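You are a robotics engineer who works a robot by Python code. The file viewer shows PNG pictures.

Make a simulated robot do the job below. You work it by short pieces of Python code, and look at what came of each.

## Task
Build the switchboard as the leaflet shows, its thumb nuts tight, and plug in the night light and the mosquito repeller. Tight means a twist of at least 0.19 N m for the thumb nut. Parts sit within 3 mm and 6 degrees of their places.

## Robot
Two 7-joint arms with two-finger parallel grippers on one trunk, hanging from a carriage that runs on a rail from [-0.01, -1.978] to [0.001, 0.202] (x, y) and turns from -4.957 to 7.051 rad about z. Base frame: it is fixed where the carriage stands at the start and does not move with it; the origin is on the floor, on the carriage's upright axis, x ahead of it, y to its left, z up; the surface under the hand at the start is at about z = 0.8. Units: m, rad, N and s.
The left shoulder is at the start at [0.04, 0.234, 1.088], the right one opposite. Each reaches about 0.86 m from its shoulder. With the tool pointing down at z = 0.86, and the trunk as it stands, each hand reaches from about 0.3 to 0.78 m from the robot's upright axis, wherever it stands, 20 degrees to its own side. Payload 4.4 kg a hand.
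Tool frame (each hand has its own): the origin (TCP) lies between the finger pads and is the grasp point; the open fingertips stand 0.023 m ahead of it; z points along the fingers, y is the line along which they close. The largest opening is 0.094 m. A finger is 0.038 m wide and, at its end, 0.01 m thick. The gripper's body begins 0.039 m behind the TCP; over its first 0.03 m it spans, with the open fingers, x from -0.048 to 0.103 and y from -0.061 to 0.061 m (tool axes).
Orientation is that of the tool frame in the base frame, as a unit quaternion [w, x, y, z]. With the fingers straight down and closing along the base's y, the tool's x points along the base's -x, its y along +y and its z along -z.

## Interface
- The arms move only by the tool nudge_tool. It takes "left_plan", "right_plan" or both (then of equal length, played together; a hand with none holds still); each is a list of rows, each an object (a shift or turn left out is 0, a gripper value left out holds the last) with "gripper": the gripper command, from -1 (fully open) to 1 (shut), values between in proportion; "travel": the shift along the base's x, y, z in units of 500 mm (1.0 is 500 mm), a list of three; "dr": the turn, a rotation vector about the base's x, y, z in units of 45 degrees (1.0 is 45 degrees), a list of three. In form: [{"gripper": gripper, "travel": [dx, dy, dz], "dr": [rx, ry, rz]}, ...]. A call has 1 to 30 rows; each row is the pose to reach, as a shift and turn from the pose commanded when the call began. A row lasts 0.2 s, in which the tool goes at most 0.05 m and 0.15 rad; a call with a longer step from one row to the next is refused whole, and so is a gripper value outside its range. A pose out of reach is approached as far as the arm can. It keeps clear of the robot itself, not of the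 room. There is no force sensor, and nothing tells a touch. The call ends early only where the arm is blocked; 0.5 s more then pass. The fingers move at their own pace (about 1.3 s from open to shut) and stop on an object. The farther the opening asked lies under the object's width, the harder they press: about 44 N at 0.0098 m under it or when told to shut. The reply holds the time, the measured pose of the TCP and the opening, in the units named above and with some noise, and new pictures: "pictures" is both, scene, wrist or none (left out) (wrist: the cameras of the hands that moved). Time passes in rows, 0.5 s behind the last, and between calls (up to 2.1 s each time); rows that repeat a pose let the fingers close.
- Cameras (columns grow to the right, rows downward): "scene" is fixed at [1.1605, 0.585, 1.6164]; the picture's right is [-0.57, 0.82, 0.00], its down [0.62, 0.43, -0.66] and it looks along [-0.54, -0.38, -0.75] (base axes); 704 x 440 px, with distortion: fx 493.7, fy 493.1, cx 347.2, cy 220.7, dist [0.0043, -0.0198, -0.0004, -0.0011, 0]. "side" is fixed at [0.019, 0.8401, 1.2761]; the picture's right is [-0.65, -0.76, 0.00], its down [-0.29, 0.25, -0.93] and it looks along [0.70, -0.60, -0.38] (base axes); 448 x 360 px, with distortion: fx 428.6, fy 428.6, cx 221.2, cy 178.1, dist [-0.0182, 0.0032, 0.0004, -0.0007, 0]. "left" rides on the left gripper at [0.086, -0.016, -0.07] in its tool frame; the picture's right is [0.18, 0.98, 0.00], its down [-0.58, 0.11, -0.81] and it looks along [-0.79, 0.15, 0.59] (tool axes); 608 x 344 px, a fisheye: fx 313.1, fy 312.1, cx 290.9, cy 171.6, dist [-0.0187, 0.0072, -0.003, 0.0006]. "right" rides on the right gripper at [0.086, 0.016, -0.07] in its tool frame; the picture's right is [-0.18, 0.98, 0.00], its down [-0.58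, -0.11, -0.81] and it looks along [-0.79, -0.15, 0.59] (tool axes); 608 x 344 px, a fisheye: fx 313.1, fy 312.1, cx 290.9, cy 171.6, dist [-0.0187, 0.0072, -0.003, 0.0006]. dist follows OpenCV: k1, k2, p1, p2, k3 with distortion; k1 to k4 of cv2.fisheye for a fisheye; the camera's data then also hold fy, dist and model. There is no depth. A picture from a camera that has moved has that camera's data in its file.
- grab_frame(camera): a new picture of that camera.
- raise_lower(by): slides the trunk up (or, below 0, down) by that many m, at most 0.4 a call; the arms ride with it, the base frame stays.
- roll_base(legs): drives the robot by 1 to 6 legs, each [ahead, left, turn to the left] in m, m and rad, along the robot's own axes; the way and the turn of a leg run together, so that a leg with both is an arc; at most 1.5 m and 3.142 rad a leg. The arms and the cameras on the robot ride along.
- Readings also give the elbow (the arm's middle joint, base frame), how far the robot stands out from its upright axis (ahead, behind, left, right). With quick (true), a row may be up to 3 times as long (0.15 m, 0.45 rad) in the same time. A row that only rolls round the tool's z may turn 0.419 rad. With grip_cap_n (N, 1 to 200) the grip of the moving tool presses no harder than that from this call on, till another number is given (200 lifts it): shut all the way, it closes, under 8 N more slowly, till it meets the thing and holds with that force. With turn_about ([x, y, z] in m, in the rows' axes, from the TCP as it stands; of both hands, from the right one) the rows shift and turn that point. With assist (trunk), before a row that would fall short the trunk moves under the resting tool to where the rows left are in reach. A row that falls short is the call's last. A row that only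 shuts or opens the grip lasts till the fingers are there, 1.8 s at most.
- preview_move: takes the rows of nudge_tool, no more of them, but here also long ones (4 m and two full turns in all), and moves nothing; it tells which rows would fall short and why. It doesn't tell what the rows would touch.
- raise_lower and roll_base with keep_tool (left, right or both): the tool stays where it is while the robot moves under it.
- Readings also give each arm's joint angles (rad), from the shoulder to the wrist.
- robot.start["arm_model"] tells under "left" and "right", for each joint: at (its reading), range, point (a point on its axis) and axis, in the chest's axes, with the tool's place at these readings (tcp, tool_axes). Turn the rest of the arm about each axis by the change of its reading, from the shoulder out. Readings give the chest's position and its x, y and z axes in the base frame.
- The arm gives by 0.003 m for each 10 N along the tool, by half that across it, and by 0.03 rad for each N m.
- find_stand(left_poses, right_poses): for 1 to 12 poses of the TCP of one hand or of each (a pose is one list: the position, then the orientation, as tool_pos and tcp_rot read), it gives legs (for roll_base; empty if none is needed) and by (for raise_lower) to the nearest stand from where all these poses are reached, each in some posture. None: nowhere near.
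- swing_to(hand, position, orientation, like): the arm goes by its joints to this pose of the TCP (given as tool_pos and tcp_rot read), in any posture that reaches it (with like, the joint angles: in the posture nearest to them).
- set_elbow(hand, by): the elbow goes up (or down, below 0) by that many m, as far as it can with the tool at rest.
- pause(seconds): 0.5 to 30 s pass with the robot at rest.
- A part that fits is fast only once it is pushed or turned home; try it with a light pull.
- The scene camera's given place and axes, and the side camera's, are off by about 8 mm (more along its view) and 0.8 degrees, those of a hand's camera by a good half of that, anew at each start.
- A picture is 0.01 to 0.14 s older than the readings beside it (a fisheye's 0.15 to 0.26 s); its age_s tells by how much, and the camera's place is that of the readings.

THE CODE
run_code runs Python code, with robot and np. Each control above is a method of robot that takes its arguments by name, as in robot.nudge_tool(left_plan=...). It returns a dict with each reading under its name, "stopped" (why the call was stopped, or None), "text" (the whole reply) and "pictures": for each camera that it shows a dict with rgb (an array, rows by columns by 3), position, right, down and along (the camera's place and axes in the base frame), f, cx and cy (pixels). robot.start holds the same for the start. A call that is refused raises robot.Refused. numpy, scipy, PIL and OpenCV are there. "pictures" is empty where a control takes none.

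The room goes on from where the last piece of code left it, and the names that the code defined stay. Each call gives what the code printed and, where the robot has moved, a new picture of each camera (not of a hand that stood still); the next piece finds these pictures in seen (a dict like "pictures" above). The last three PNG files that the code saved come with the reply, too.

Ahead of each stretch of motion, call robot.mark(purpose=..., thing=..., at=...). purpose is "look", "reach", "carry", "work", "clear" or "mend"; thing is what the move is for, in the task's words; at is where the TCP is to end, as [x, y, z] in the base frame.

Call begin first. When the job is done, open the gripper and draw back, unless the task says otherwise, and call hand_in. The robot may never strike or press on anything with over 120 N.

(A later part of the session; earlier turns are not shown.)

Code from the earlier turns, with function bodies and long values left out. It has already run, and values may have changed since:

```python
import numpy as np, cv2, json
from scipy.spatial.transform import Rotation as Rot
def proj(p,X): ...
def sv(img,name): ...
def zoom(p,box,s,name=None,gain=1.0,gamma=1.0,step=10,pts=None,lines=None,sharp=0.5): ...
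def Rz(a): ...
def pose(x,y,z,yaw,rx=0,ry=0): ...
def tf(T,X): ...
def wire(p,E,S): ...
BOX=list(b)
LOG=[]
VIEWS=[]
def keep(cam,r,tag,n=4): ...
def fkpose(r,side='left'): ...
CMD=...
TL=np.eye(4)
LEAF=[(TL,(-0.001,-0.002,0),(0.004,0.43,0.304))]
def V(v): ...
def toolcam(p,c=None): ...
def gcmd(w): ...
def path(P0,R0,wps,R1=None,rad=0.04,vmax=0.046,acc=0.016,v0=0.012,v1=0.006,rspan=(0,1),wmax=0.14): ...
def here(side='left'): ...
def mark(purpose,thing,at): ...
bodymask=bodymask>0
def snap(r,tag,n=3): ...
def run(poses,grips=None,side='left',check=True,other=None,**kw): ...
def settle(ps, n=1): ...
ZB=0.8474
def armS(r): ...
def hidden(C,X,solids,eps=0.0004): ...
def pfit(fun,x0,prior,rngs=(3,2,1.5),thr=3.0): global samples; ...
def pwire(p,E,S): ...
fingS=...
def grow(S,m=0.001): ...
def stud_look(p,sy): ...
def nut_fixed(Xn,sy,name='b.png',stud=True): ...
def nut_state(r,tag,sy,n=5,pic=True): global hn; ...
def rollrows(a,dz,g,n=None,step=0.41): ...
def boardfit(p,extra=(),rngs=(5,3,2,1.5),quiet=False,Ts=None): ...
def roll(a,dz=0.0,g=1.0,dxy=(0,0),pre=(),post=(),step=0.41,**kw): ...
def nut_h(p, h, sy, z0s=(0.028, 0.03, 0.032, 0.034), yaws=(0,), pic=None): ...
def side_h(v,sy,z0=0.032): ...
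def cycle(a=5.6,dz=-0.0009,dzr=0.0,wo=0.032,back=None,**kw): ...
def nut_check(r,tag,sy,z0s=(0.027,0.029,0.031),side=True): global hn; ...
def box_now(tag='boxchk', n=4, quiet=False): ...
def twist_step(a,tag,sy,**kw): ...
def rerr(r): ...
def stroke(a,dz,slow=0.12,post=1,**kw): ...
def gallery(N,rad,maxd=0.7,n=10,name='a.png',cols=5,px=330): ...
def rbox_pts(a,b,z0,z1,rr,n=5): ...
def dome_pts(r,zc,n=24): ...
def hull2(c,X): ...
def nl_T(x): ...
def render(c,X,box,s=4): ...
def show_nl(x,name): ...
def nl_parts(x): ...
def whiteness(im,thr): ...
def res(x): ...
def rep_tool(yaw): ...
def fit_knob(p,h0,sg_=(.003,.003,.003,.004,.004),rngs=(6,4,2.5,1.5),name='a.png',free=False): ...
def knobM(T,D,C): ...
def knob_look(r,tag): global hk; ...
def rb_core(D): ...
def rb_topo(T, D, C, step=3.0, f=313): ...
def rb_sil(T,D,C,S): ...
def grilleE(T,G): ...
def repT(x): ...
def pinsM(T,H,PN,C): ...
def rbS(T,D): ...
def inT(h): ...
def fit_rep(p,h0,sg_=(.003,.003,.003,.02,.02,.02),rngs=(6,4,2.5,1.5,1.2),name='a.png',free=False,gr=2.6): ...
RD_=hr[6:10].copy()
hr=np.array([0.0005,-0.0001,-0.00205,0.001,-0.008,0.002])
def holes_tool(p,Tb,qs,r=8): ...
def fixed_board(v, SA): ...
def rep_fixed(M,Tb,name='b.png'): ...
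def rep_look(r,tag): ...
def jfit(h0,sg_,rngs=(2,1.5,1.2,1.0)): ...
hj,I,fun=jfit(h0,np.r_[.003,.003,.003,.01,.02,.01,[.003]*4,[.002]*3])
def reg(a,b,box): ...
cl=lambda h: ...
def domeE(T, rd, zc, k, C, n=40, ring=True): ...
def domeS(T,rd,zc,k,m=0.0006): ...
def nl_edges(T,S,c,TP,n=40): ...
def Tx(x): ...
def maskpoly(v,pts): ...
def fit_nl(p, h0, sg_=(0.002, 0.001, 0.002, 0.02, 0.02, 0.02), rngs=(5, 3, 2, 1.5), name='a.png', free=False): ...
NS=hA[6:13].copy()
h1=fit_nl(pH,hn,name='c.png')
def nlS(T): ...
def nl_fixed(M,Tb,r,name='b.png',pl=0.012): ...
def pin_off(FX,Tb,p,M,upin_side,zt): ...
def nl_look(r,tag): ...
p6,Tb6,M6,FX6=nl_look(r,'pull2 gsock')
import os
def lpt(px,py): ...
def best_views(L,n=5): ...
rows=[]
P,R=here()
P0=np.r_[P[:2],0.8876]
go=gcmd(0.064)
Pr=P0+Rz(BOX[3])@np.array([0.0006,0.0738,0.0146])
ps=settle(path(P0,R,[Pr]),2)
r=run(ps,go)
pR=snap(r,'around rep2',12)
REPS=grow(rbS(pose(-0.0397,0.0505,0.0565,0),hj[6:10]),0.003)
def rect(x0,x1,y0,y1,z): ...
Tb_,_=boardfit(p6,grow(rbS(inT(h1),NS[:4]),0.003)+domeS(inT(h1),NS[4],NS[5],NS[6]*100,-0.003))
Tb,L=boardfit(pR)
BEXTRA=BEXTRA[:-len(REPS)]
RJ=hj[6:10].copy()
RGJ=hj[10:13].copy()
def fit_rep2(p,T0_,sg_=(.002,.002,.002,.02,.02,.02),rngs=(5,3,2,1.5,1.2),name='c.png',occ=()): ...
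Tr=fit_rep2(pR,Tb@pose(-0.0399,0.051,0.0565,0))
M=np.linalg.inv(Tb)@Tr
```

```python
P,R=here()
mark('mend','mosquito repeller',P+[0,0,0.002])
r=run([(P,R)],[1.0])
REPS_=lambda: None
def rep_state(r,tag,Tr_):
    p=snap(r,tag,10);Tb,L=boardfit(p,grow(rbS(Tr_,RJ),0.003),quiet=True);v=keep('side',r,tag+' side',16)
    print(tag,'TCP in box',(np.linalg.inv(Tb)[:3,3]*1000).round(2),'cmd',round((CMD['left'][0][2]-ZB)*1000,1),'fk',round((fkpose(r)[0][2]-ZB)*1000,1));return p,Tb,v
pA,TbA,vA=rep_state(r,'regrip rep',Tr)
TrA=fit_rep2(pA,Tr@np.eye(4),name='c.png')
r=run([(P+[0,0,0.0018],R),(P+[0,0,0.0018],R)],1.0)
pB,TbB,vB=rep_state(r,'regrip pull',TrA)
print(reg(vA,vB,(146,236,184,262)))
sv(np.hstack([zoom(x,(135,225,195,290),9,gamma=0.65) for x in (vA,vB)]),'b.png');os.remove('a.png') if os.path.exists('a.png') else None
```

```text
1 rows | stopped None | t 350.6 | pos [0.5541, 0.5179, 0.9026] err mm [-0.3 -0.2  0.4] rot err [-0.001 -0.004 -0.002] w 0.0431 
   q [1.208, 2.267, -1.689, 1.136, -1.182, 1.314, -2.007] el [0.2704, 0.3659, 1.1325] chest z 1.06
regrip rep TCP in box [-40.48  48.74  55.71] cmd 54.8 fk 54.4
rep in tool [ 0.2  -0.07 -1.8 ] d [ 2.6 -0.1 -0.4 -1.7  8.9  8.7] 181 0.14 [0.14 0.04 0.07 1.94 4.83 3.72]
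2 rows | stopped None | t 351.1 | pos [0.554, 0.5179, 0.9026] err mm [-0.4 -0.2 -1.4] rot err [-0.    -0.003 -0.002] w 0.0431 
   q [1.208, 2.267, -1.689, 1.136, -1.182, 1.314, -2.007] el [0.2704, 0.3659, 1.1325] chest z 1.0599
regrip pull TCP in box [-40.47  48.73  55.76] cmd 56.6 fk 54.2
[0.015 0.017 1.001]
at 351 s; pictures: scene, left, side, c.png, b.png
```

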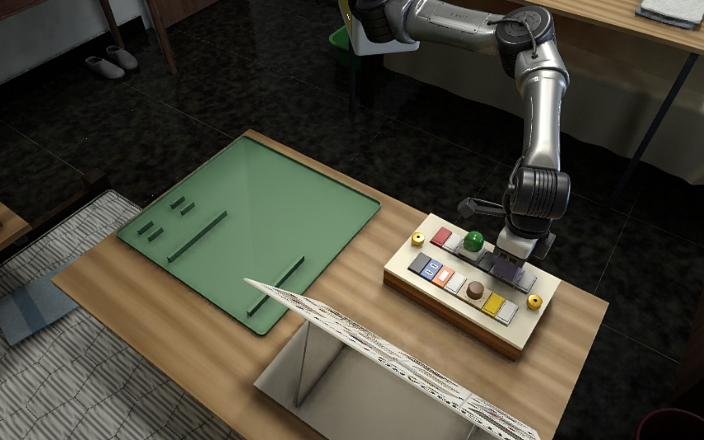

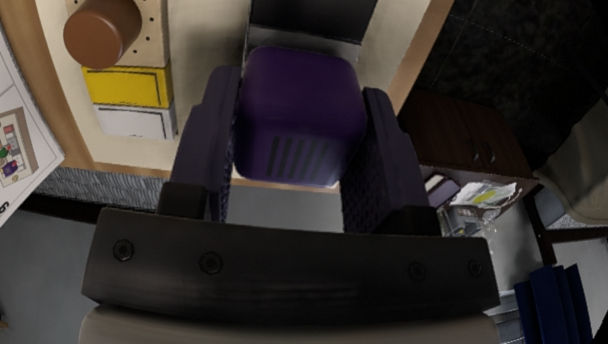

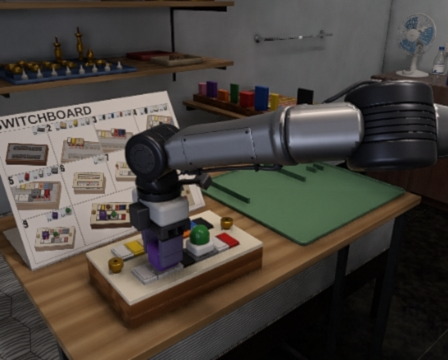

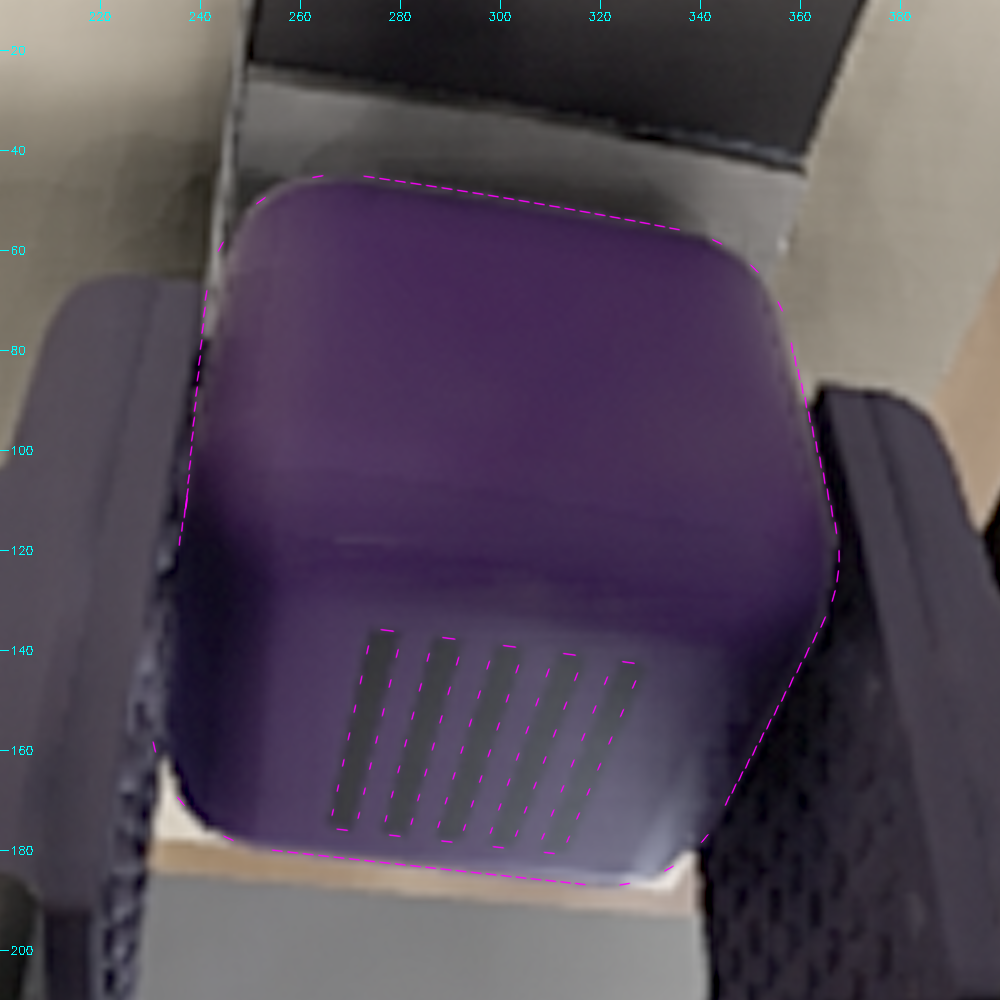

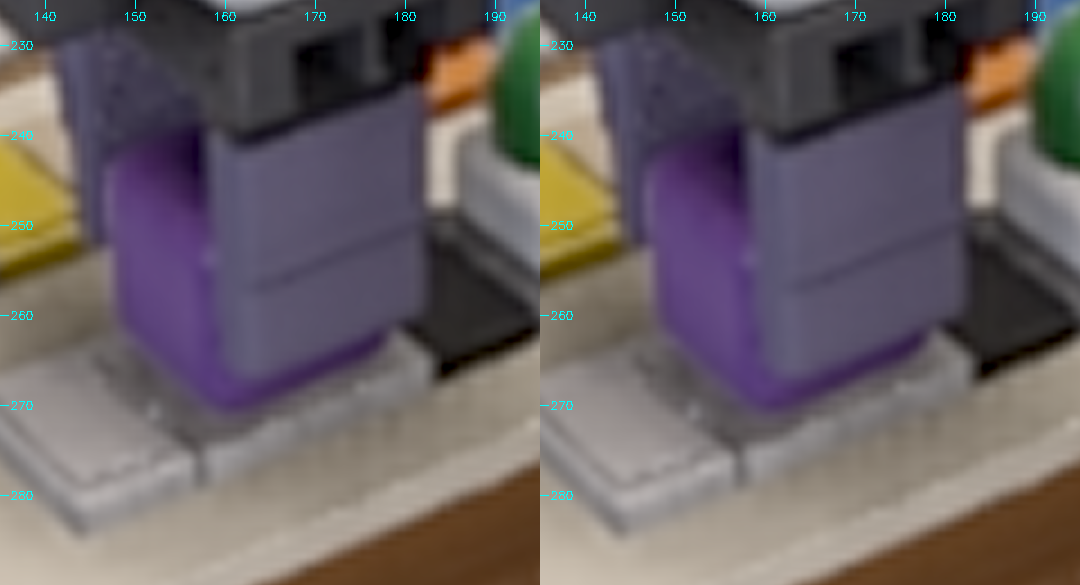

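```python
r=robot.pause(seconds=0.5);LOG.append(r);print(r['clock'],r['left_tool_pos'],r['left_width'])
pC,TbC,vC=rep_state(r,'regrip pull held',TrA)
print('side shift',reg(vA,vC,(146,236,184,262)))
print('hand: board shift',reg(pA,pC,(70,20,175,135)),'rep shift',reg(pA,pC,(255,125,345,185)))
for p_ in (pA,pC):
    Tk=pose(*BOX)@np.linalg.inv(Tb);Tk[:3,3]+=Rz(BOX[3])@np.array([0,0.0026,0])
    Tb_,L=boardfit(p_,grow(rbS(TrA,RJ),0.003),Ts=[Tk,Tk]);print('TCP',(np.linalg.inv(Tb_)[:3,3]*1000).round(2),'rep top',((np.linalg.inv(Tb_)@TrA)[:3,3]*1000).round(2))
zoom(pC,(0,0,608,260),2.6,'a.png',gamma=0.7,step=20,lines=wire(*L))
sv(np.hstack([zoom(x,(135,225,195,290),9,gamma=0.65) for x in (vA,vC)]),'b.png');os.remove('c.png')
```

```text
351.6 [0.554, 0.5179, 0.9026] 0.0431
regrip pull held TCP in box [-40.51  48.67  55.75] cmd 56.6 fk 54.3
side shift [0.015 0.029 1.002]
hand: board shift [ 0.013 -0.062  0.984] rep shift [0.    0.002 0.981]
board d mm [-0. -0.  0.] rad [ 0. -0. -0.] inl 175 n 329 med 0.47 sd [0.09 0.06 0.09 1.   1.1  0.66]
TCP [-40.09  51.14  55.02] rep top [-40.02  50.95  56.82]
board d mm [-0. -0.  0.] rad [ 0. -0. -0.] inl 185 n 329 med 0.43 sd [0.08 0.06 0.09 1.02 1.07 0.66]
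TCP [-40.09  51.14  55.02] rep top [-40.02  50.95  56.82]
at 352 s; pictures: scene, side, a.png, b.png
```

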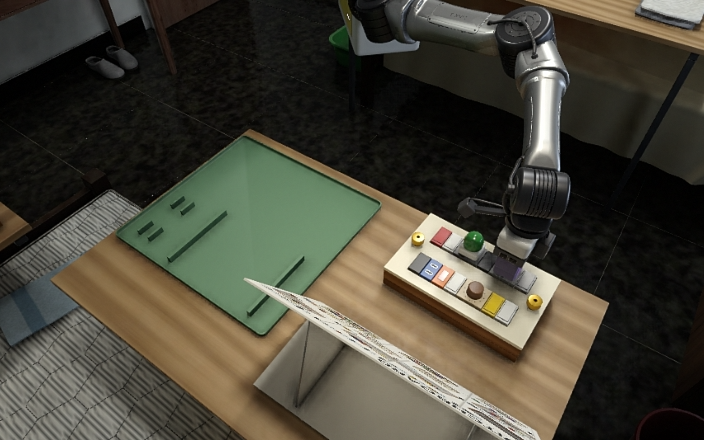

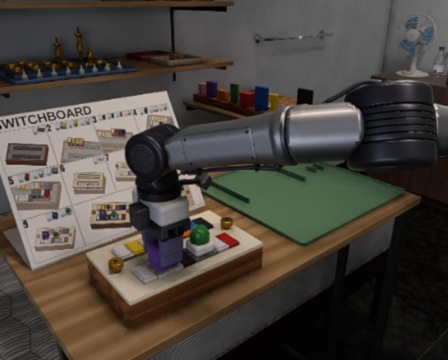

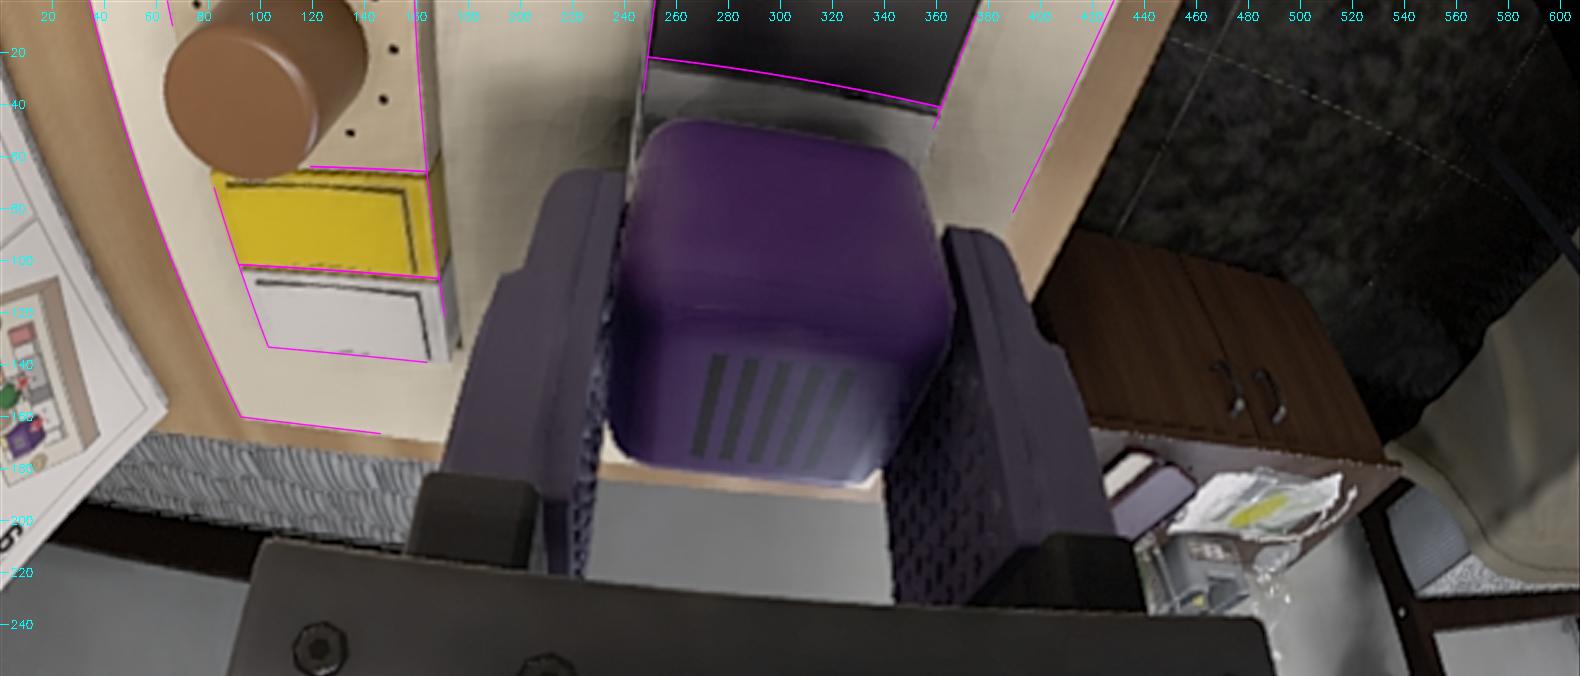

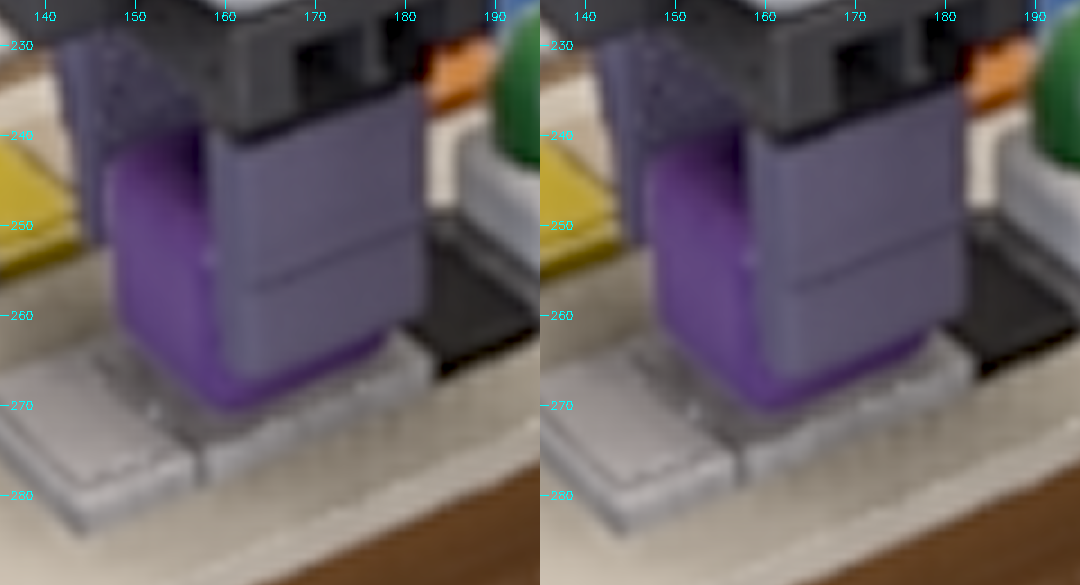

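```python
P,R=here()
mark('work','mosquito repeller',np.r_[P[:2],0.9022])
r=run([(np.r_[P[:2],z],R) for z in (0.899,0.8945,0.8925,0.8925)],1.0)
pD,TbD,vD=rep_state(r,'regrip push',TrA)
print('side shift',reg(vA,vD,(146,236,184,262)))
print('hand: board shift',reg(pA,pD,(70,20,175,135)),'rep shift',reg(pA,pD,(255,125,345,185)))
sv(np.hstack([zoom(x,(135,225,195,290),9,gamma=0.65) for x in (vA,vD)]),'b.png');os.remove('a.png')
```

```text
4 rows | stopped None | t 352.5 | pos [0.5541, 0.518, 0.9025] err mm [-0.3 -0.1 10. ] rot err [-0.003 -0.003 -0.002] w 0.0431 
   q [1.208, 2.269, -1.693, 1.14, -1.178, 1.314, -2.007] el [0.2704, 0.3659, 1.1325] chest z 1.061
regrip push TCP in box [-40.11  50.21  55.41] cmd 45.1 fk 55.0
side shift [-0.026  0.03   1.002]
hand: board shift [-0.024  0.015  0.986] rep shift [0.006 0.052 0.976]
at 353 s; pictures: scene, side, b.png
```

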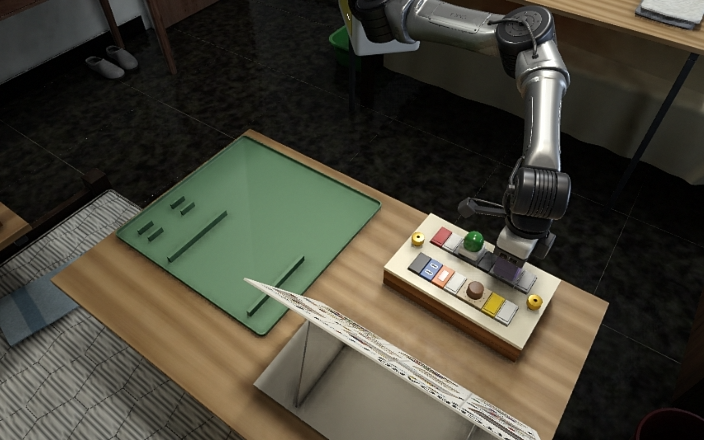

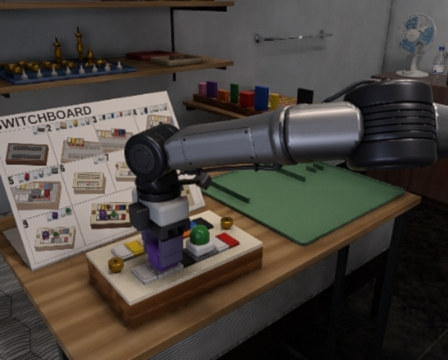

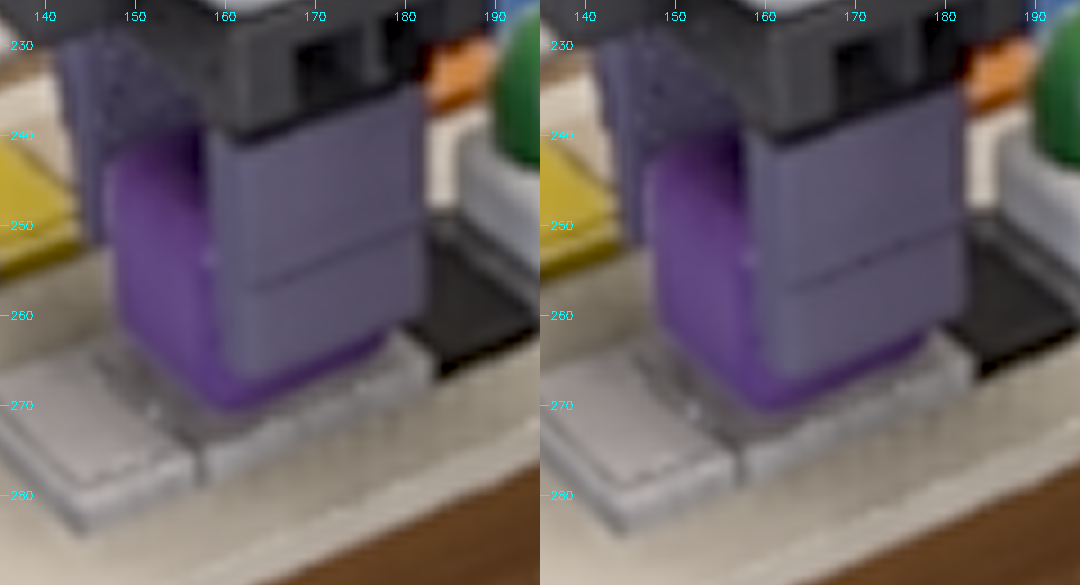

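```python
P,R=here()
P0=np.r_[P[:2],0.9018];Pe=np.array([0.51,0.37,1.03])
mark('clear','mosquito repeller',Pe)
r=run([(np.r_[P[:2],0.8995],R),(P0,R),(P0,R)],[1.0,1.0,gcmd(0.064)])
ps=settle(path(P0,R,[P0+[0,0,0.085],Pe],rad=[(0.04,0.07)]),1)
r=run(ps,[gcmd(0.064)]*2+[-1.0]*(len(ps)-2))
pE=snap(r,'final',10);sE=keep('side',r,'final side',20);cE=keep('scene',r,'final scene',20)
zoom(cE,(370,195,570,370),7,'a.png',gamma=0.9,step=0)
zoom(sE,(75,195,275,335),7,'b.png',gamma=0.8,step=0)
zoom(pE,(0,0,608,260),2.6,'c.png',gamma=0.8,step=0)
```

```text
3 rows | stopped None | t 353.6 | pos [0.5541, 0.518, 0.9017] err mm [-0.3 -0.1 -0.1] rot err [-0.001 -0.004 -0.002] w 0.0641 
   q [1.206, 2.265, -1.693, 1.134, -1.176, 1.312, -2.009] el [0.2702, 0.3661, 1.1354] chest z 1.0603
9 rows | stopped None | t 355.8 | pos [0.5111, 0.3701, 1.0305] err mm [1.1 0.1 0.5] rot err [-0.001 -0.004 -0.002] w 0.0938 
   q [1.023, 2.56, -1.311, 1.747, -1.134, 1.435, -1.592] el [0.1845, 0.3455, 1.2213] chest z 1.0599
at 356 s; pictures: scene, left, side, a.png, b.png, c.png
```

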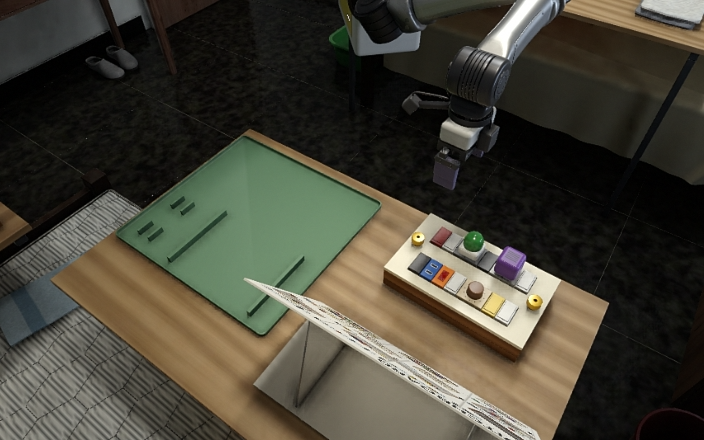

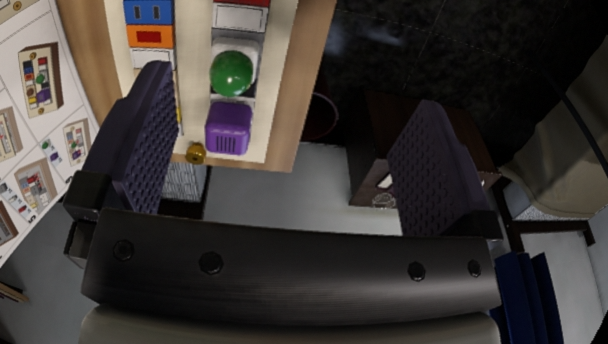

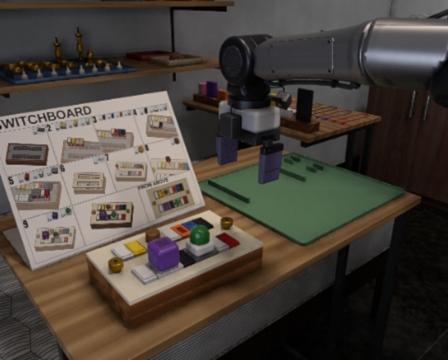

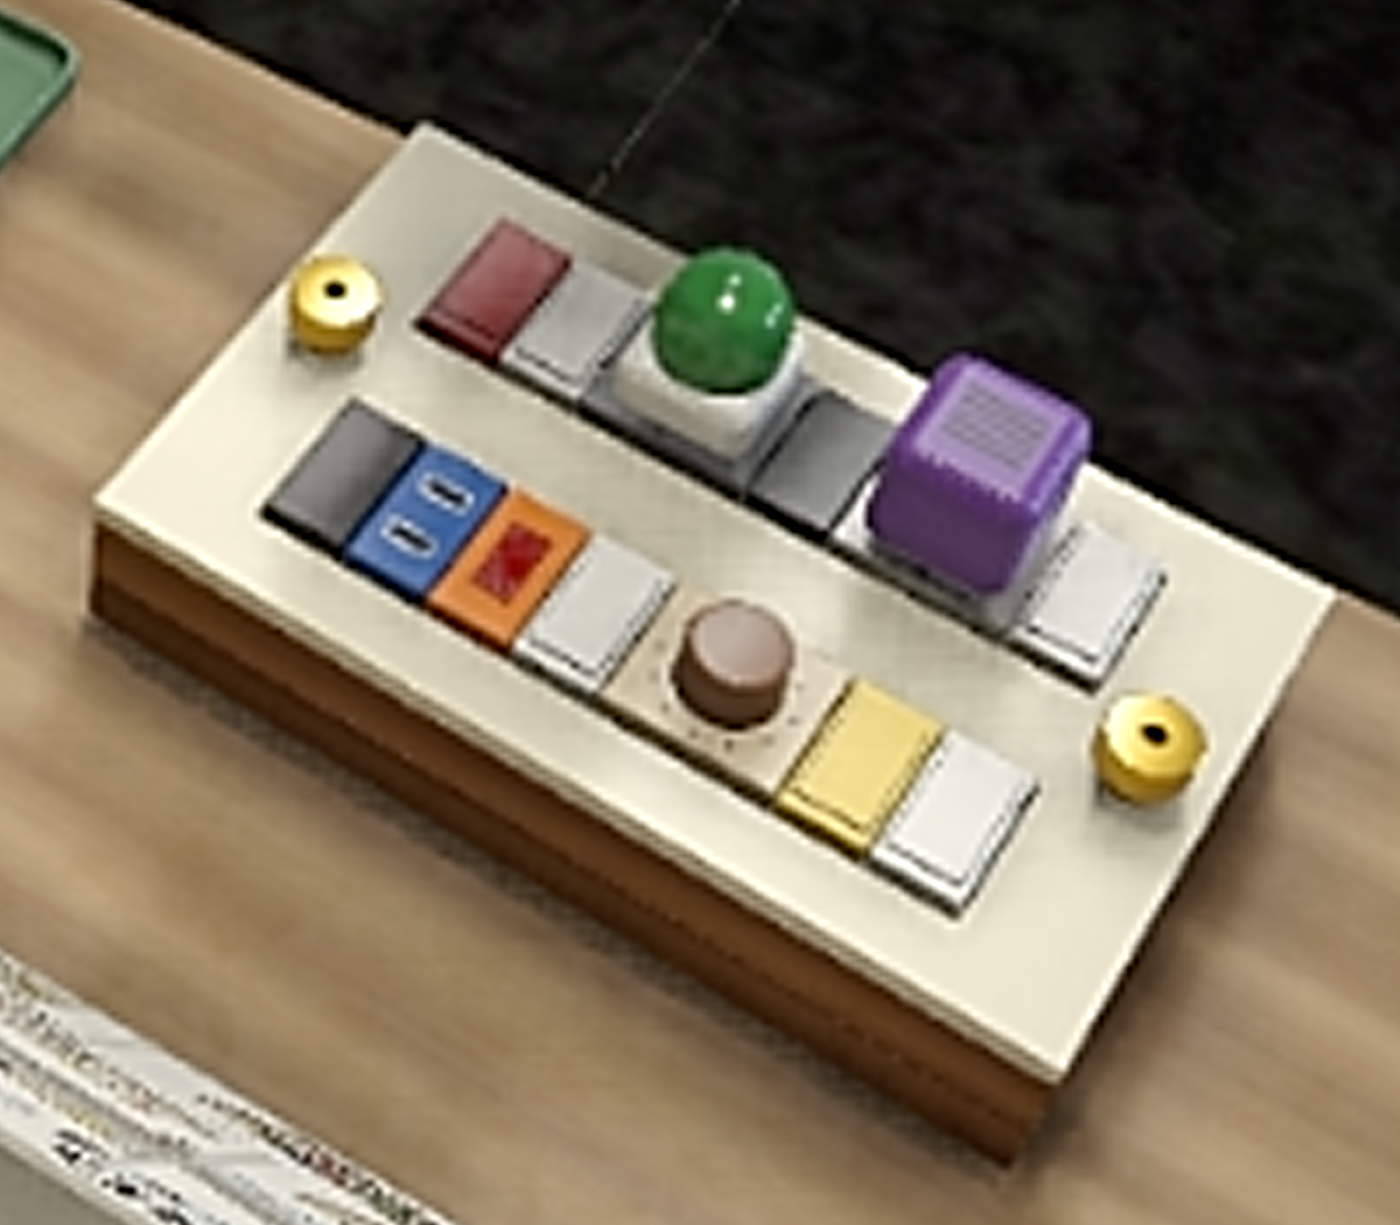

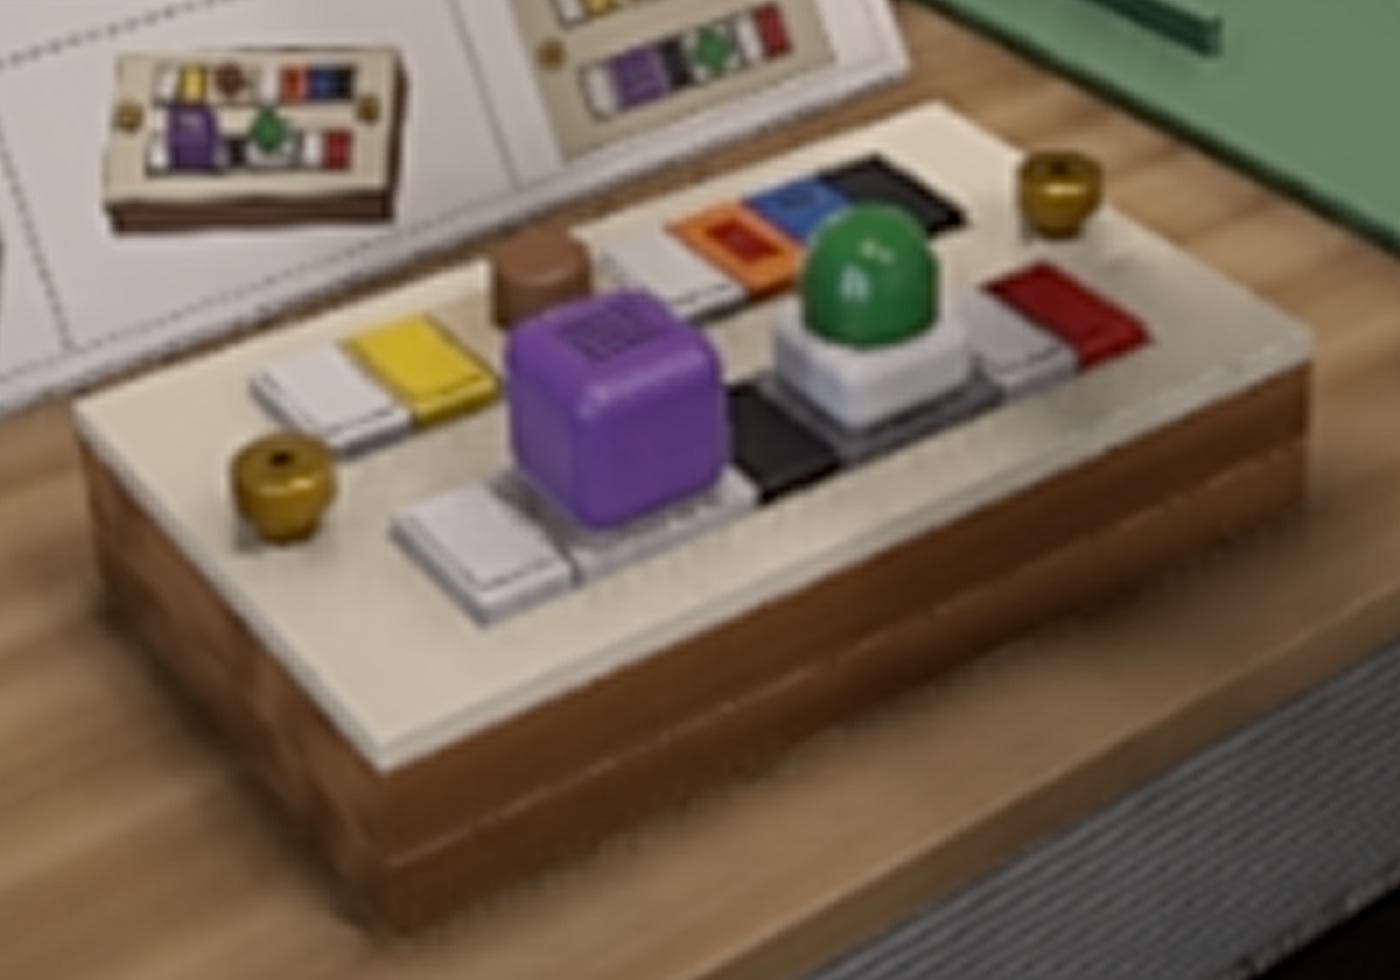

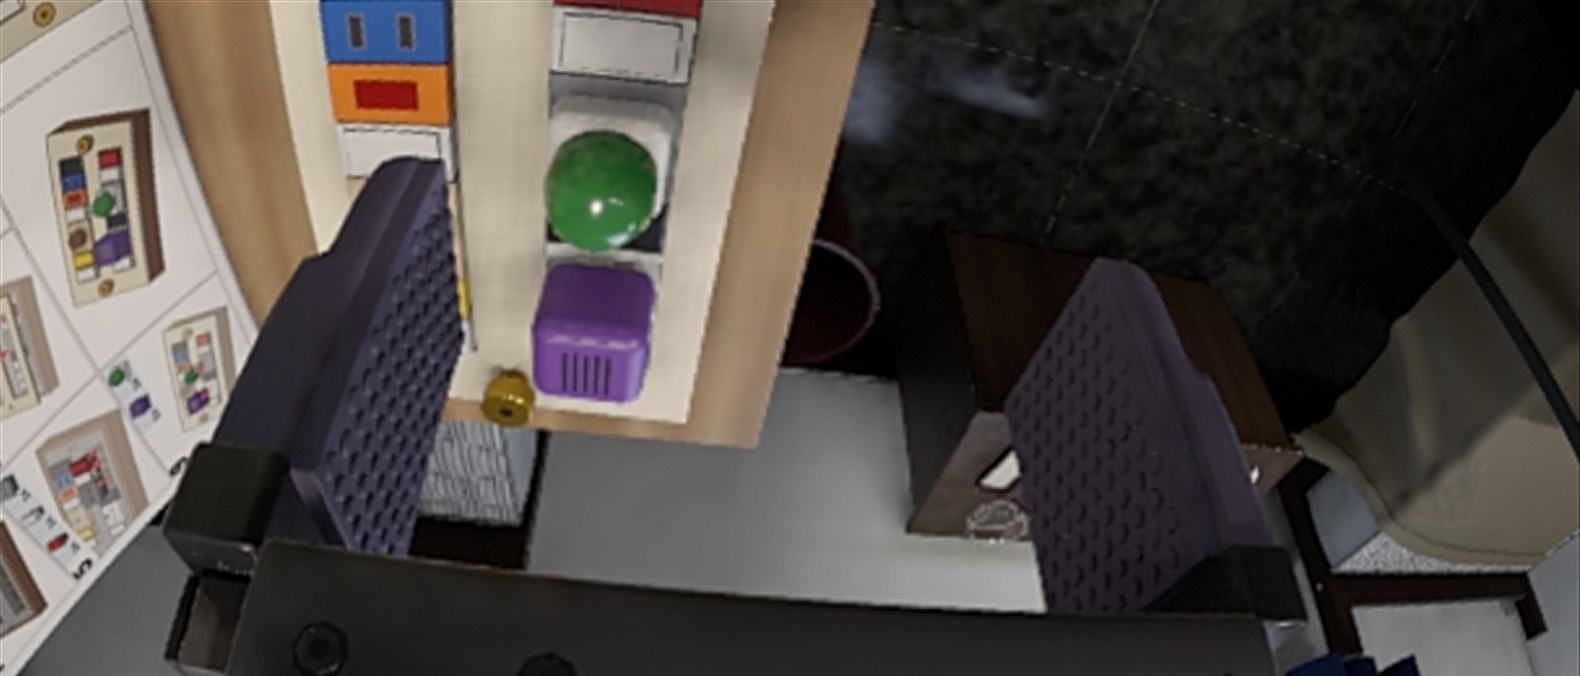

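```python
BX0=list(BEXTRA);BEXTRA=BX0+REPS
TbE,L=boardfit(pE)
VV=[(toolcam(pE),TbE,fingS(np.eye(4),0.094,0.001))]
for v in (sE,cE):
    C,T0=fixed_board(v,armS(LOG[-1])+LEAF);VV.append((C,T0,[]))
BEXTRA=BX0
for nm,c0 in (('repeller',np.array([-0.040,0.0505,0.0132+RJ[2]])),('night light',np.array([-0.040,-0.0246,0.0132+NS[2]]))):
    def Tm(x):
        T=np.eye(4);T[:3,:3]=Rot.from_rotvec(x[3:]).as_matrix();T[:3,3]=c0+x[:3];return T
    x=np.zeros(6);D=RJ if nm=='repeller' else NS[:4]
    for rng in(2,1.5,1.2):
        TPs=[rb_topo(T0@Tm(x),D,c['position'],step=1.2,f=c['f']) for c,T0,S in VV]
        def fun(x):
            o=[]
            for (c,T0,S),TP in zip(VV,TPs):
                T=T0@Tm(x)
                if nm=='repeller': o.append((c,rb_sil(T,D,c['position'],TP),S))
                else:
                    Eb,Ed=nl_edges(T,NS,c,TP,24);o+=[(c,Eb,S+domeS(T,NS[4],NS[5],NS[6]*100,-0.0008)),(c,Ed,S)]
            return o
        x,I=pfit(fun,x,lambda x:x/np.array([.003]*3+[.1]*3),rngs=(rng,),thr=2)
    print(nm,'off its place mm',(x[:3]*1000).round(1),'deg',np.degrees(x[3:]).round(1),I['n'])
sv(np.vstack([np.hstack([VIEWS[5]['rgb'],cE['rgb']])]),'a.png');sv(cv2.resize(np.hstack([VIEWS[6]['rgb'],sE['rgb']]),None,fx=1.6,fy=1.6),'b.png');os.remove('c.png')
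print(LOG[-1]['left_width'],LOG[-1]['right_width'])
```

```text
board d mm [-1.64 -0.36  0.82] rad [-0.0038  0.0039 -0.0034] inl 277 n 365 med 0.2 sd [0.11 0.21 0.2  1.01 0.72 0.51]
side board shift [-0.59 -0.47] 460
scene board shift [0.77 0.13] 689
repeller off its place mm [-1.   0.5  0.3] deg [-4.  -2.1 -1.8] 227
night light off its place mm [ 0.1 -0.4  0.9] deg [ 0.2 -0.9  0.5] 272
0.0938 0.0939
at 356 s; pictures: a.png, b.png
```

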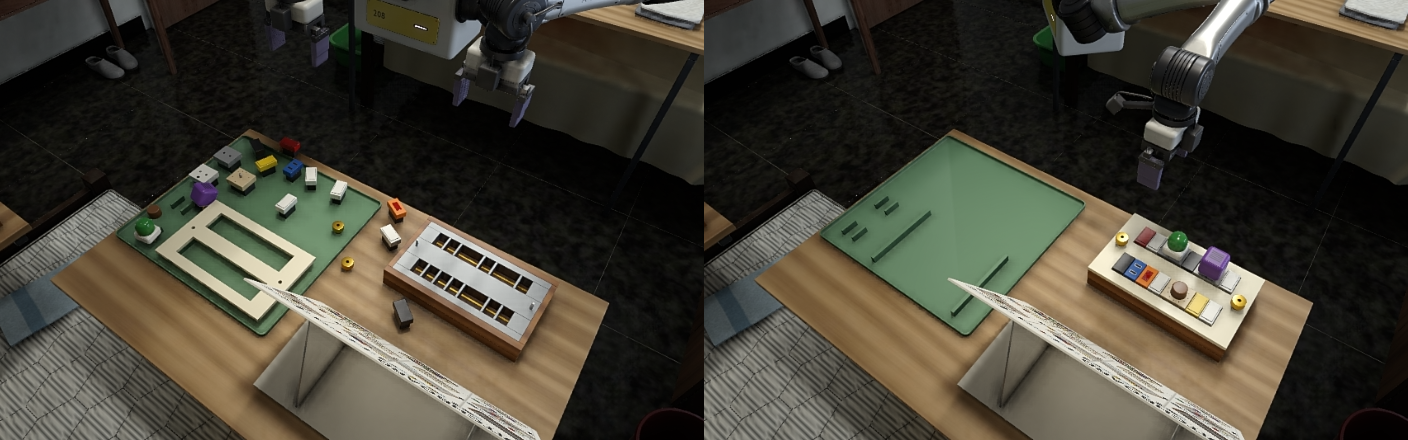

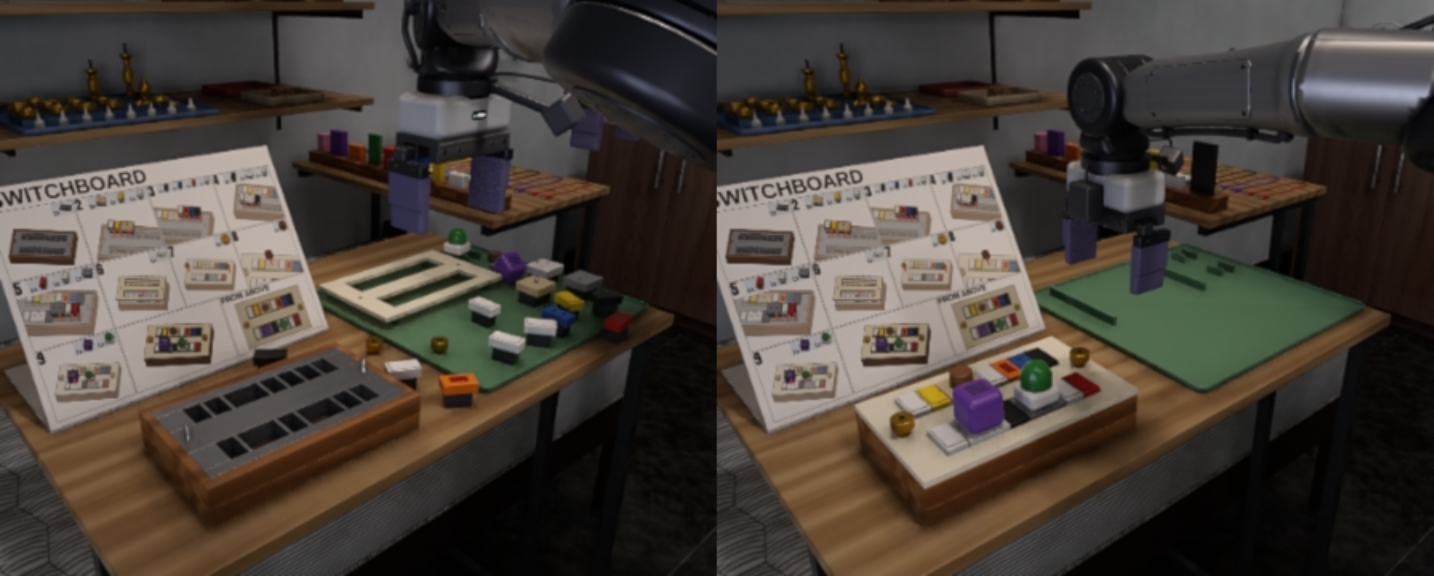

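```python
c0=np.array([-0.040,0.0505,0.0132+RJ[2]]);ims=[]
def Tm(x):
    T=np.eye(4);T[:3,:3]=Rot.from_rotvec(x[3:]).as_matrix();T[:3,3]=c0+x[:3];return T
for c,T0,S in VV:
    T=T0@Tm(np.zeros(6));TP=rb_topo(T,RJ,c['position'],step=1.2,f=c['f']);u=proj(c,tf(T,np.array([0,0,-0.02])))[0]
    cc=c['position'];hw=0.042/np.linalg.norm(cc-T[:3,3])*c['f']
    ims.append(cv2.resize(zoom(c,(u[0]-hw,u[1]-hw,u[0]+hw,u[1]+hw),560/(2*hw),gamma=0.7,step=0,lines=pwire(c,np.concatenate([rb_sil(T,RJ,cc,TP),grilleE(T,RGJ)]),[])),(560,560)))
sv(np.hstack(ims),'a.png');os.remove('b.png')
# close hand pictures from two sides, after it was let go
for nm,p_,Tb_ in (('from +x',[v for v in VIEWS if v['tag']=='rep released'][0],None),('from -y',pR,Tb)):
    if Tb_ is None: Tb_,_=boardfit(p_,grow(rbS(inT(hr),RD_),0.003),quiet=True)
    T=fit_rep2(p_,Tb_@Tm(np.zeros(6)),sg_=(.002,.002,.002,.05,.05,.05),name=None);M=np.linalg.inv(Tb_)@T
    print(nm,'off mm',((M[:3,3]-c0)*1000).round(1),'deg',np.degrees(Rot.from_matrix(M[:3,:3]).as_rotvec()).round(1))
```

```text
rep in tool [-1.57  0.2  -2.71] d [-0.6  0.5 -1.  11.7 35.2  3.9] 182 0.18 [0.09 0.08 0.06 2.74 2.44 2.67]
from +x off mm [-0.6 -0.5  1. ] deg [ 0.7 -2.  -0.2]
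rep in tool [-2.37  0.06 -1.42] d [ -0.4   0.1  -0.3  -2.8 -15.8  -5.5] 183 0.16 [0.12 0.04 0.06 1.85 4.38 2.92]
from -y off mm [-0.1  0.4  0.3] deg [0.9 0.2 0.3]
at 356 s; pictures: a.png
```

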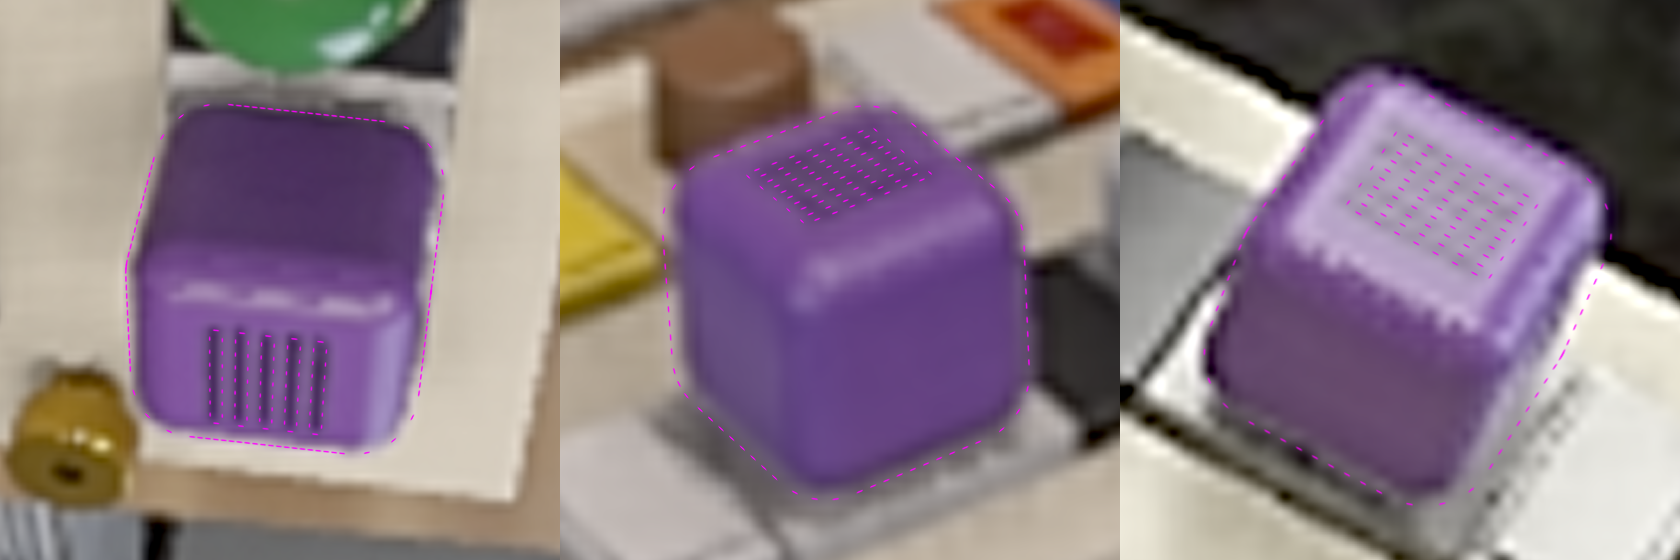

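Request:
hand_in()

```text
Handed in.
```

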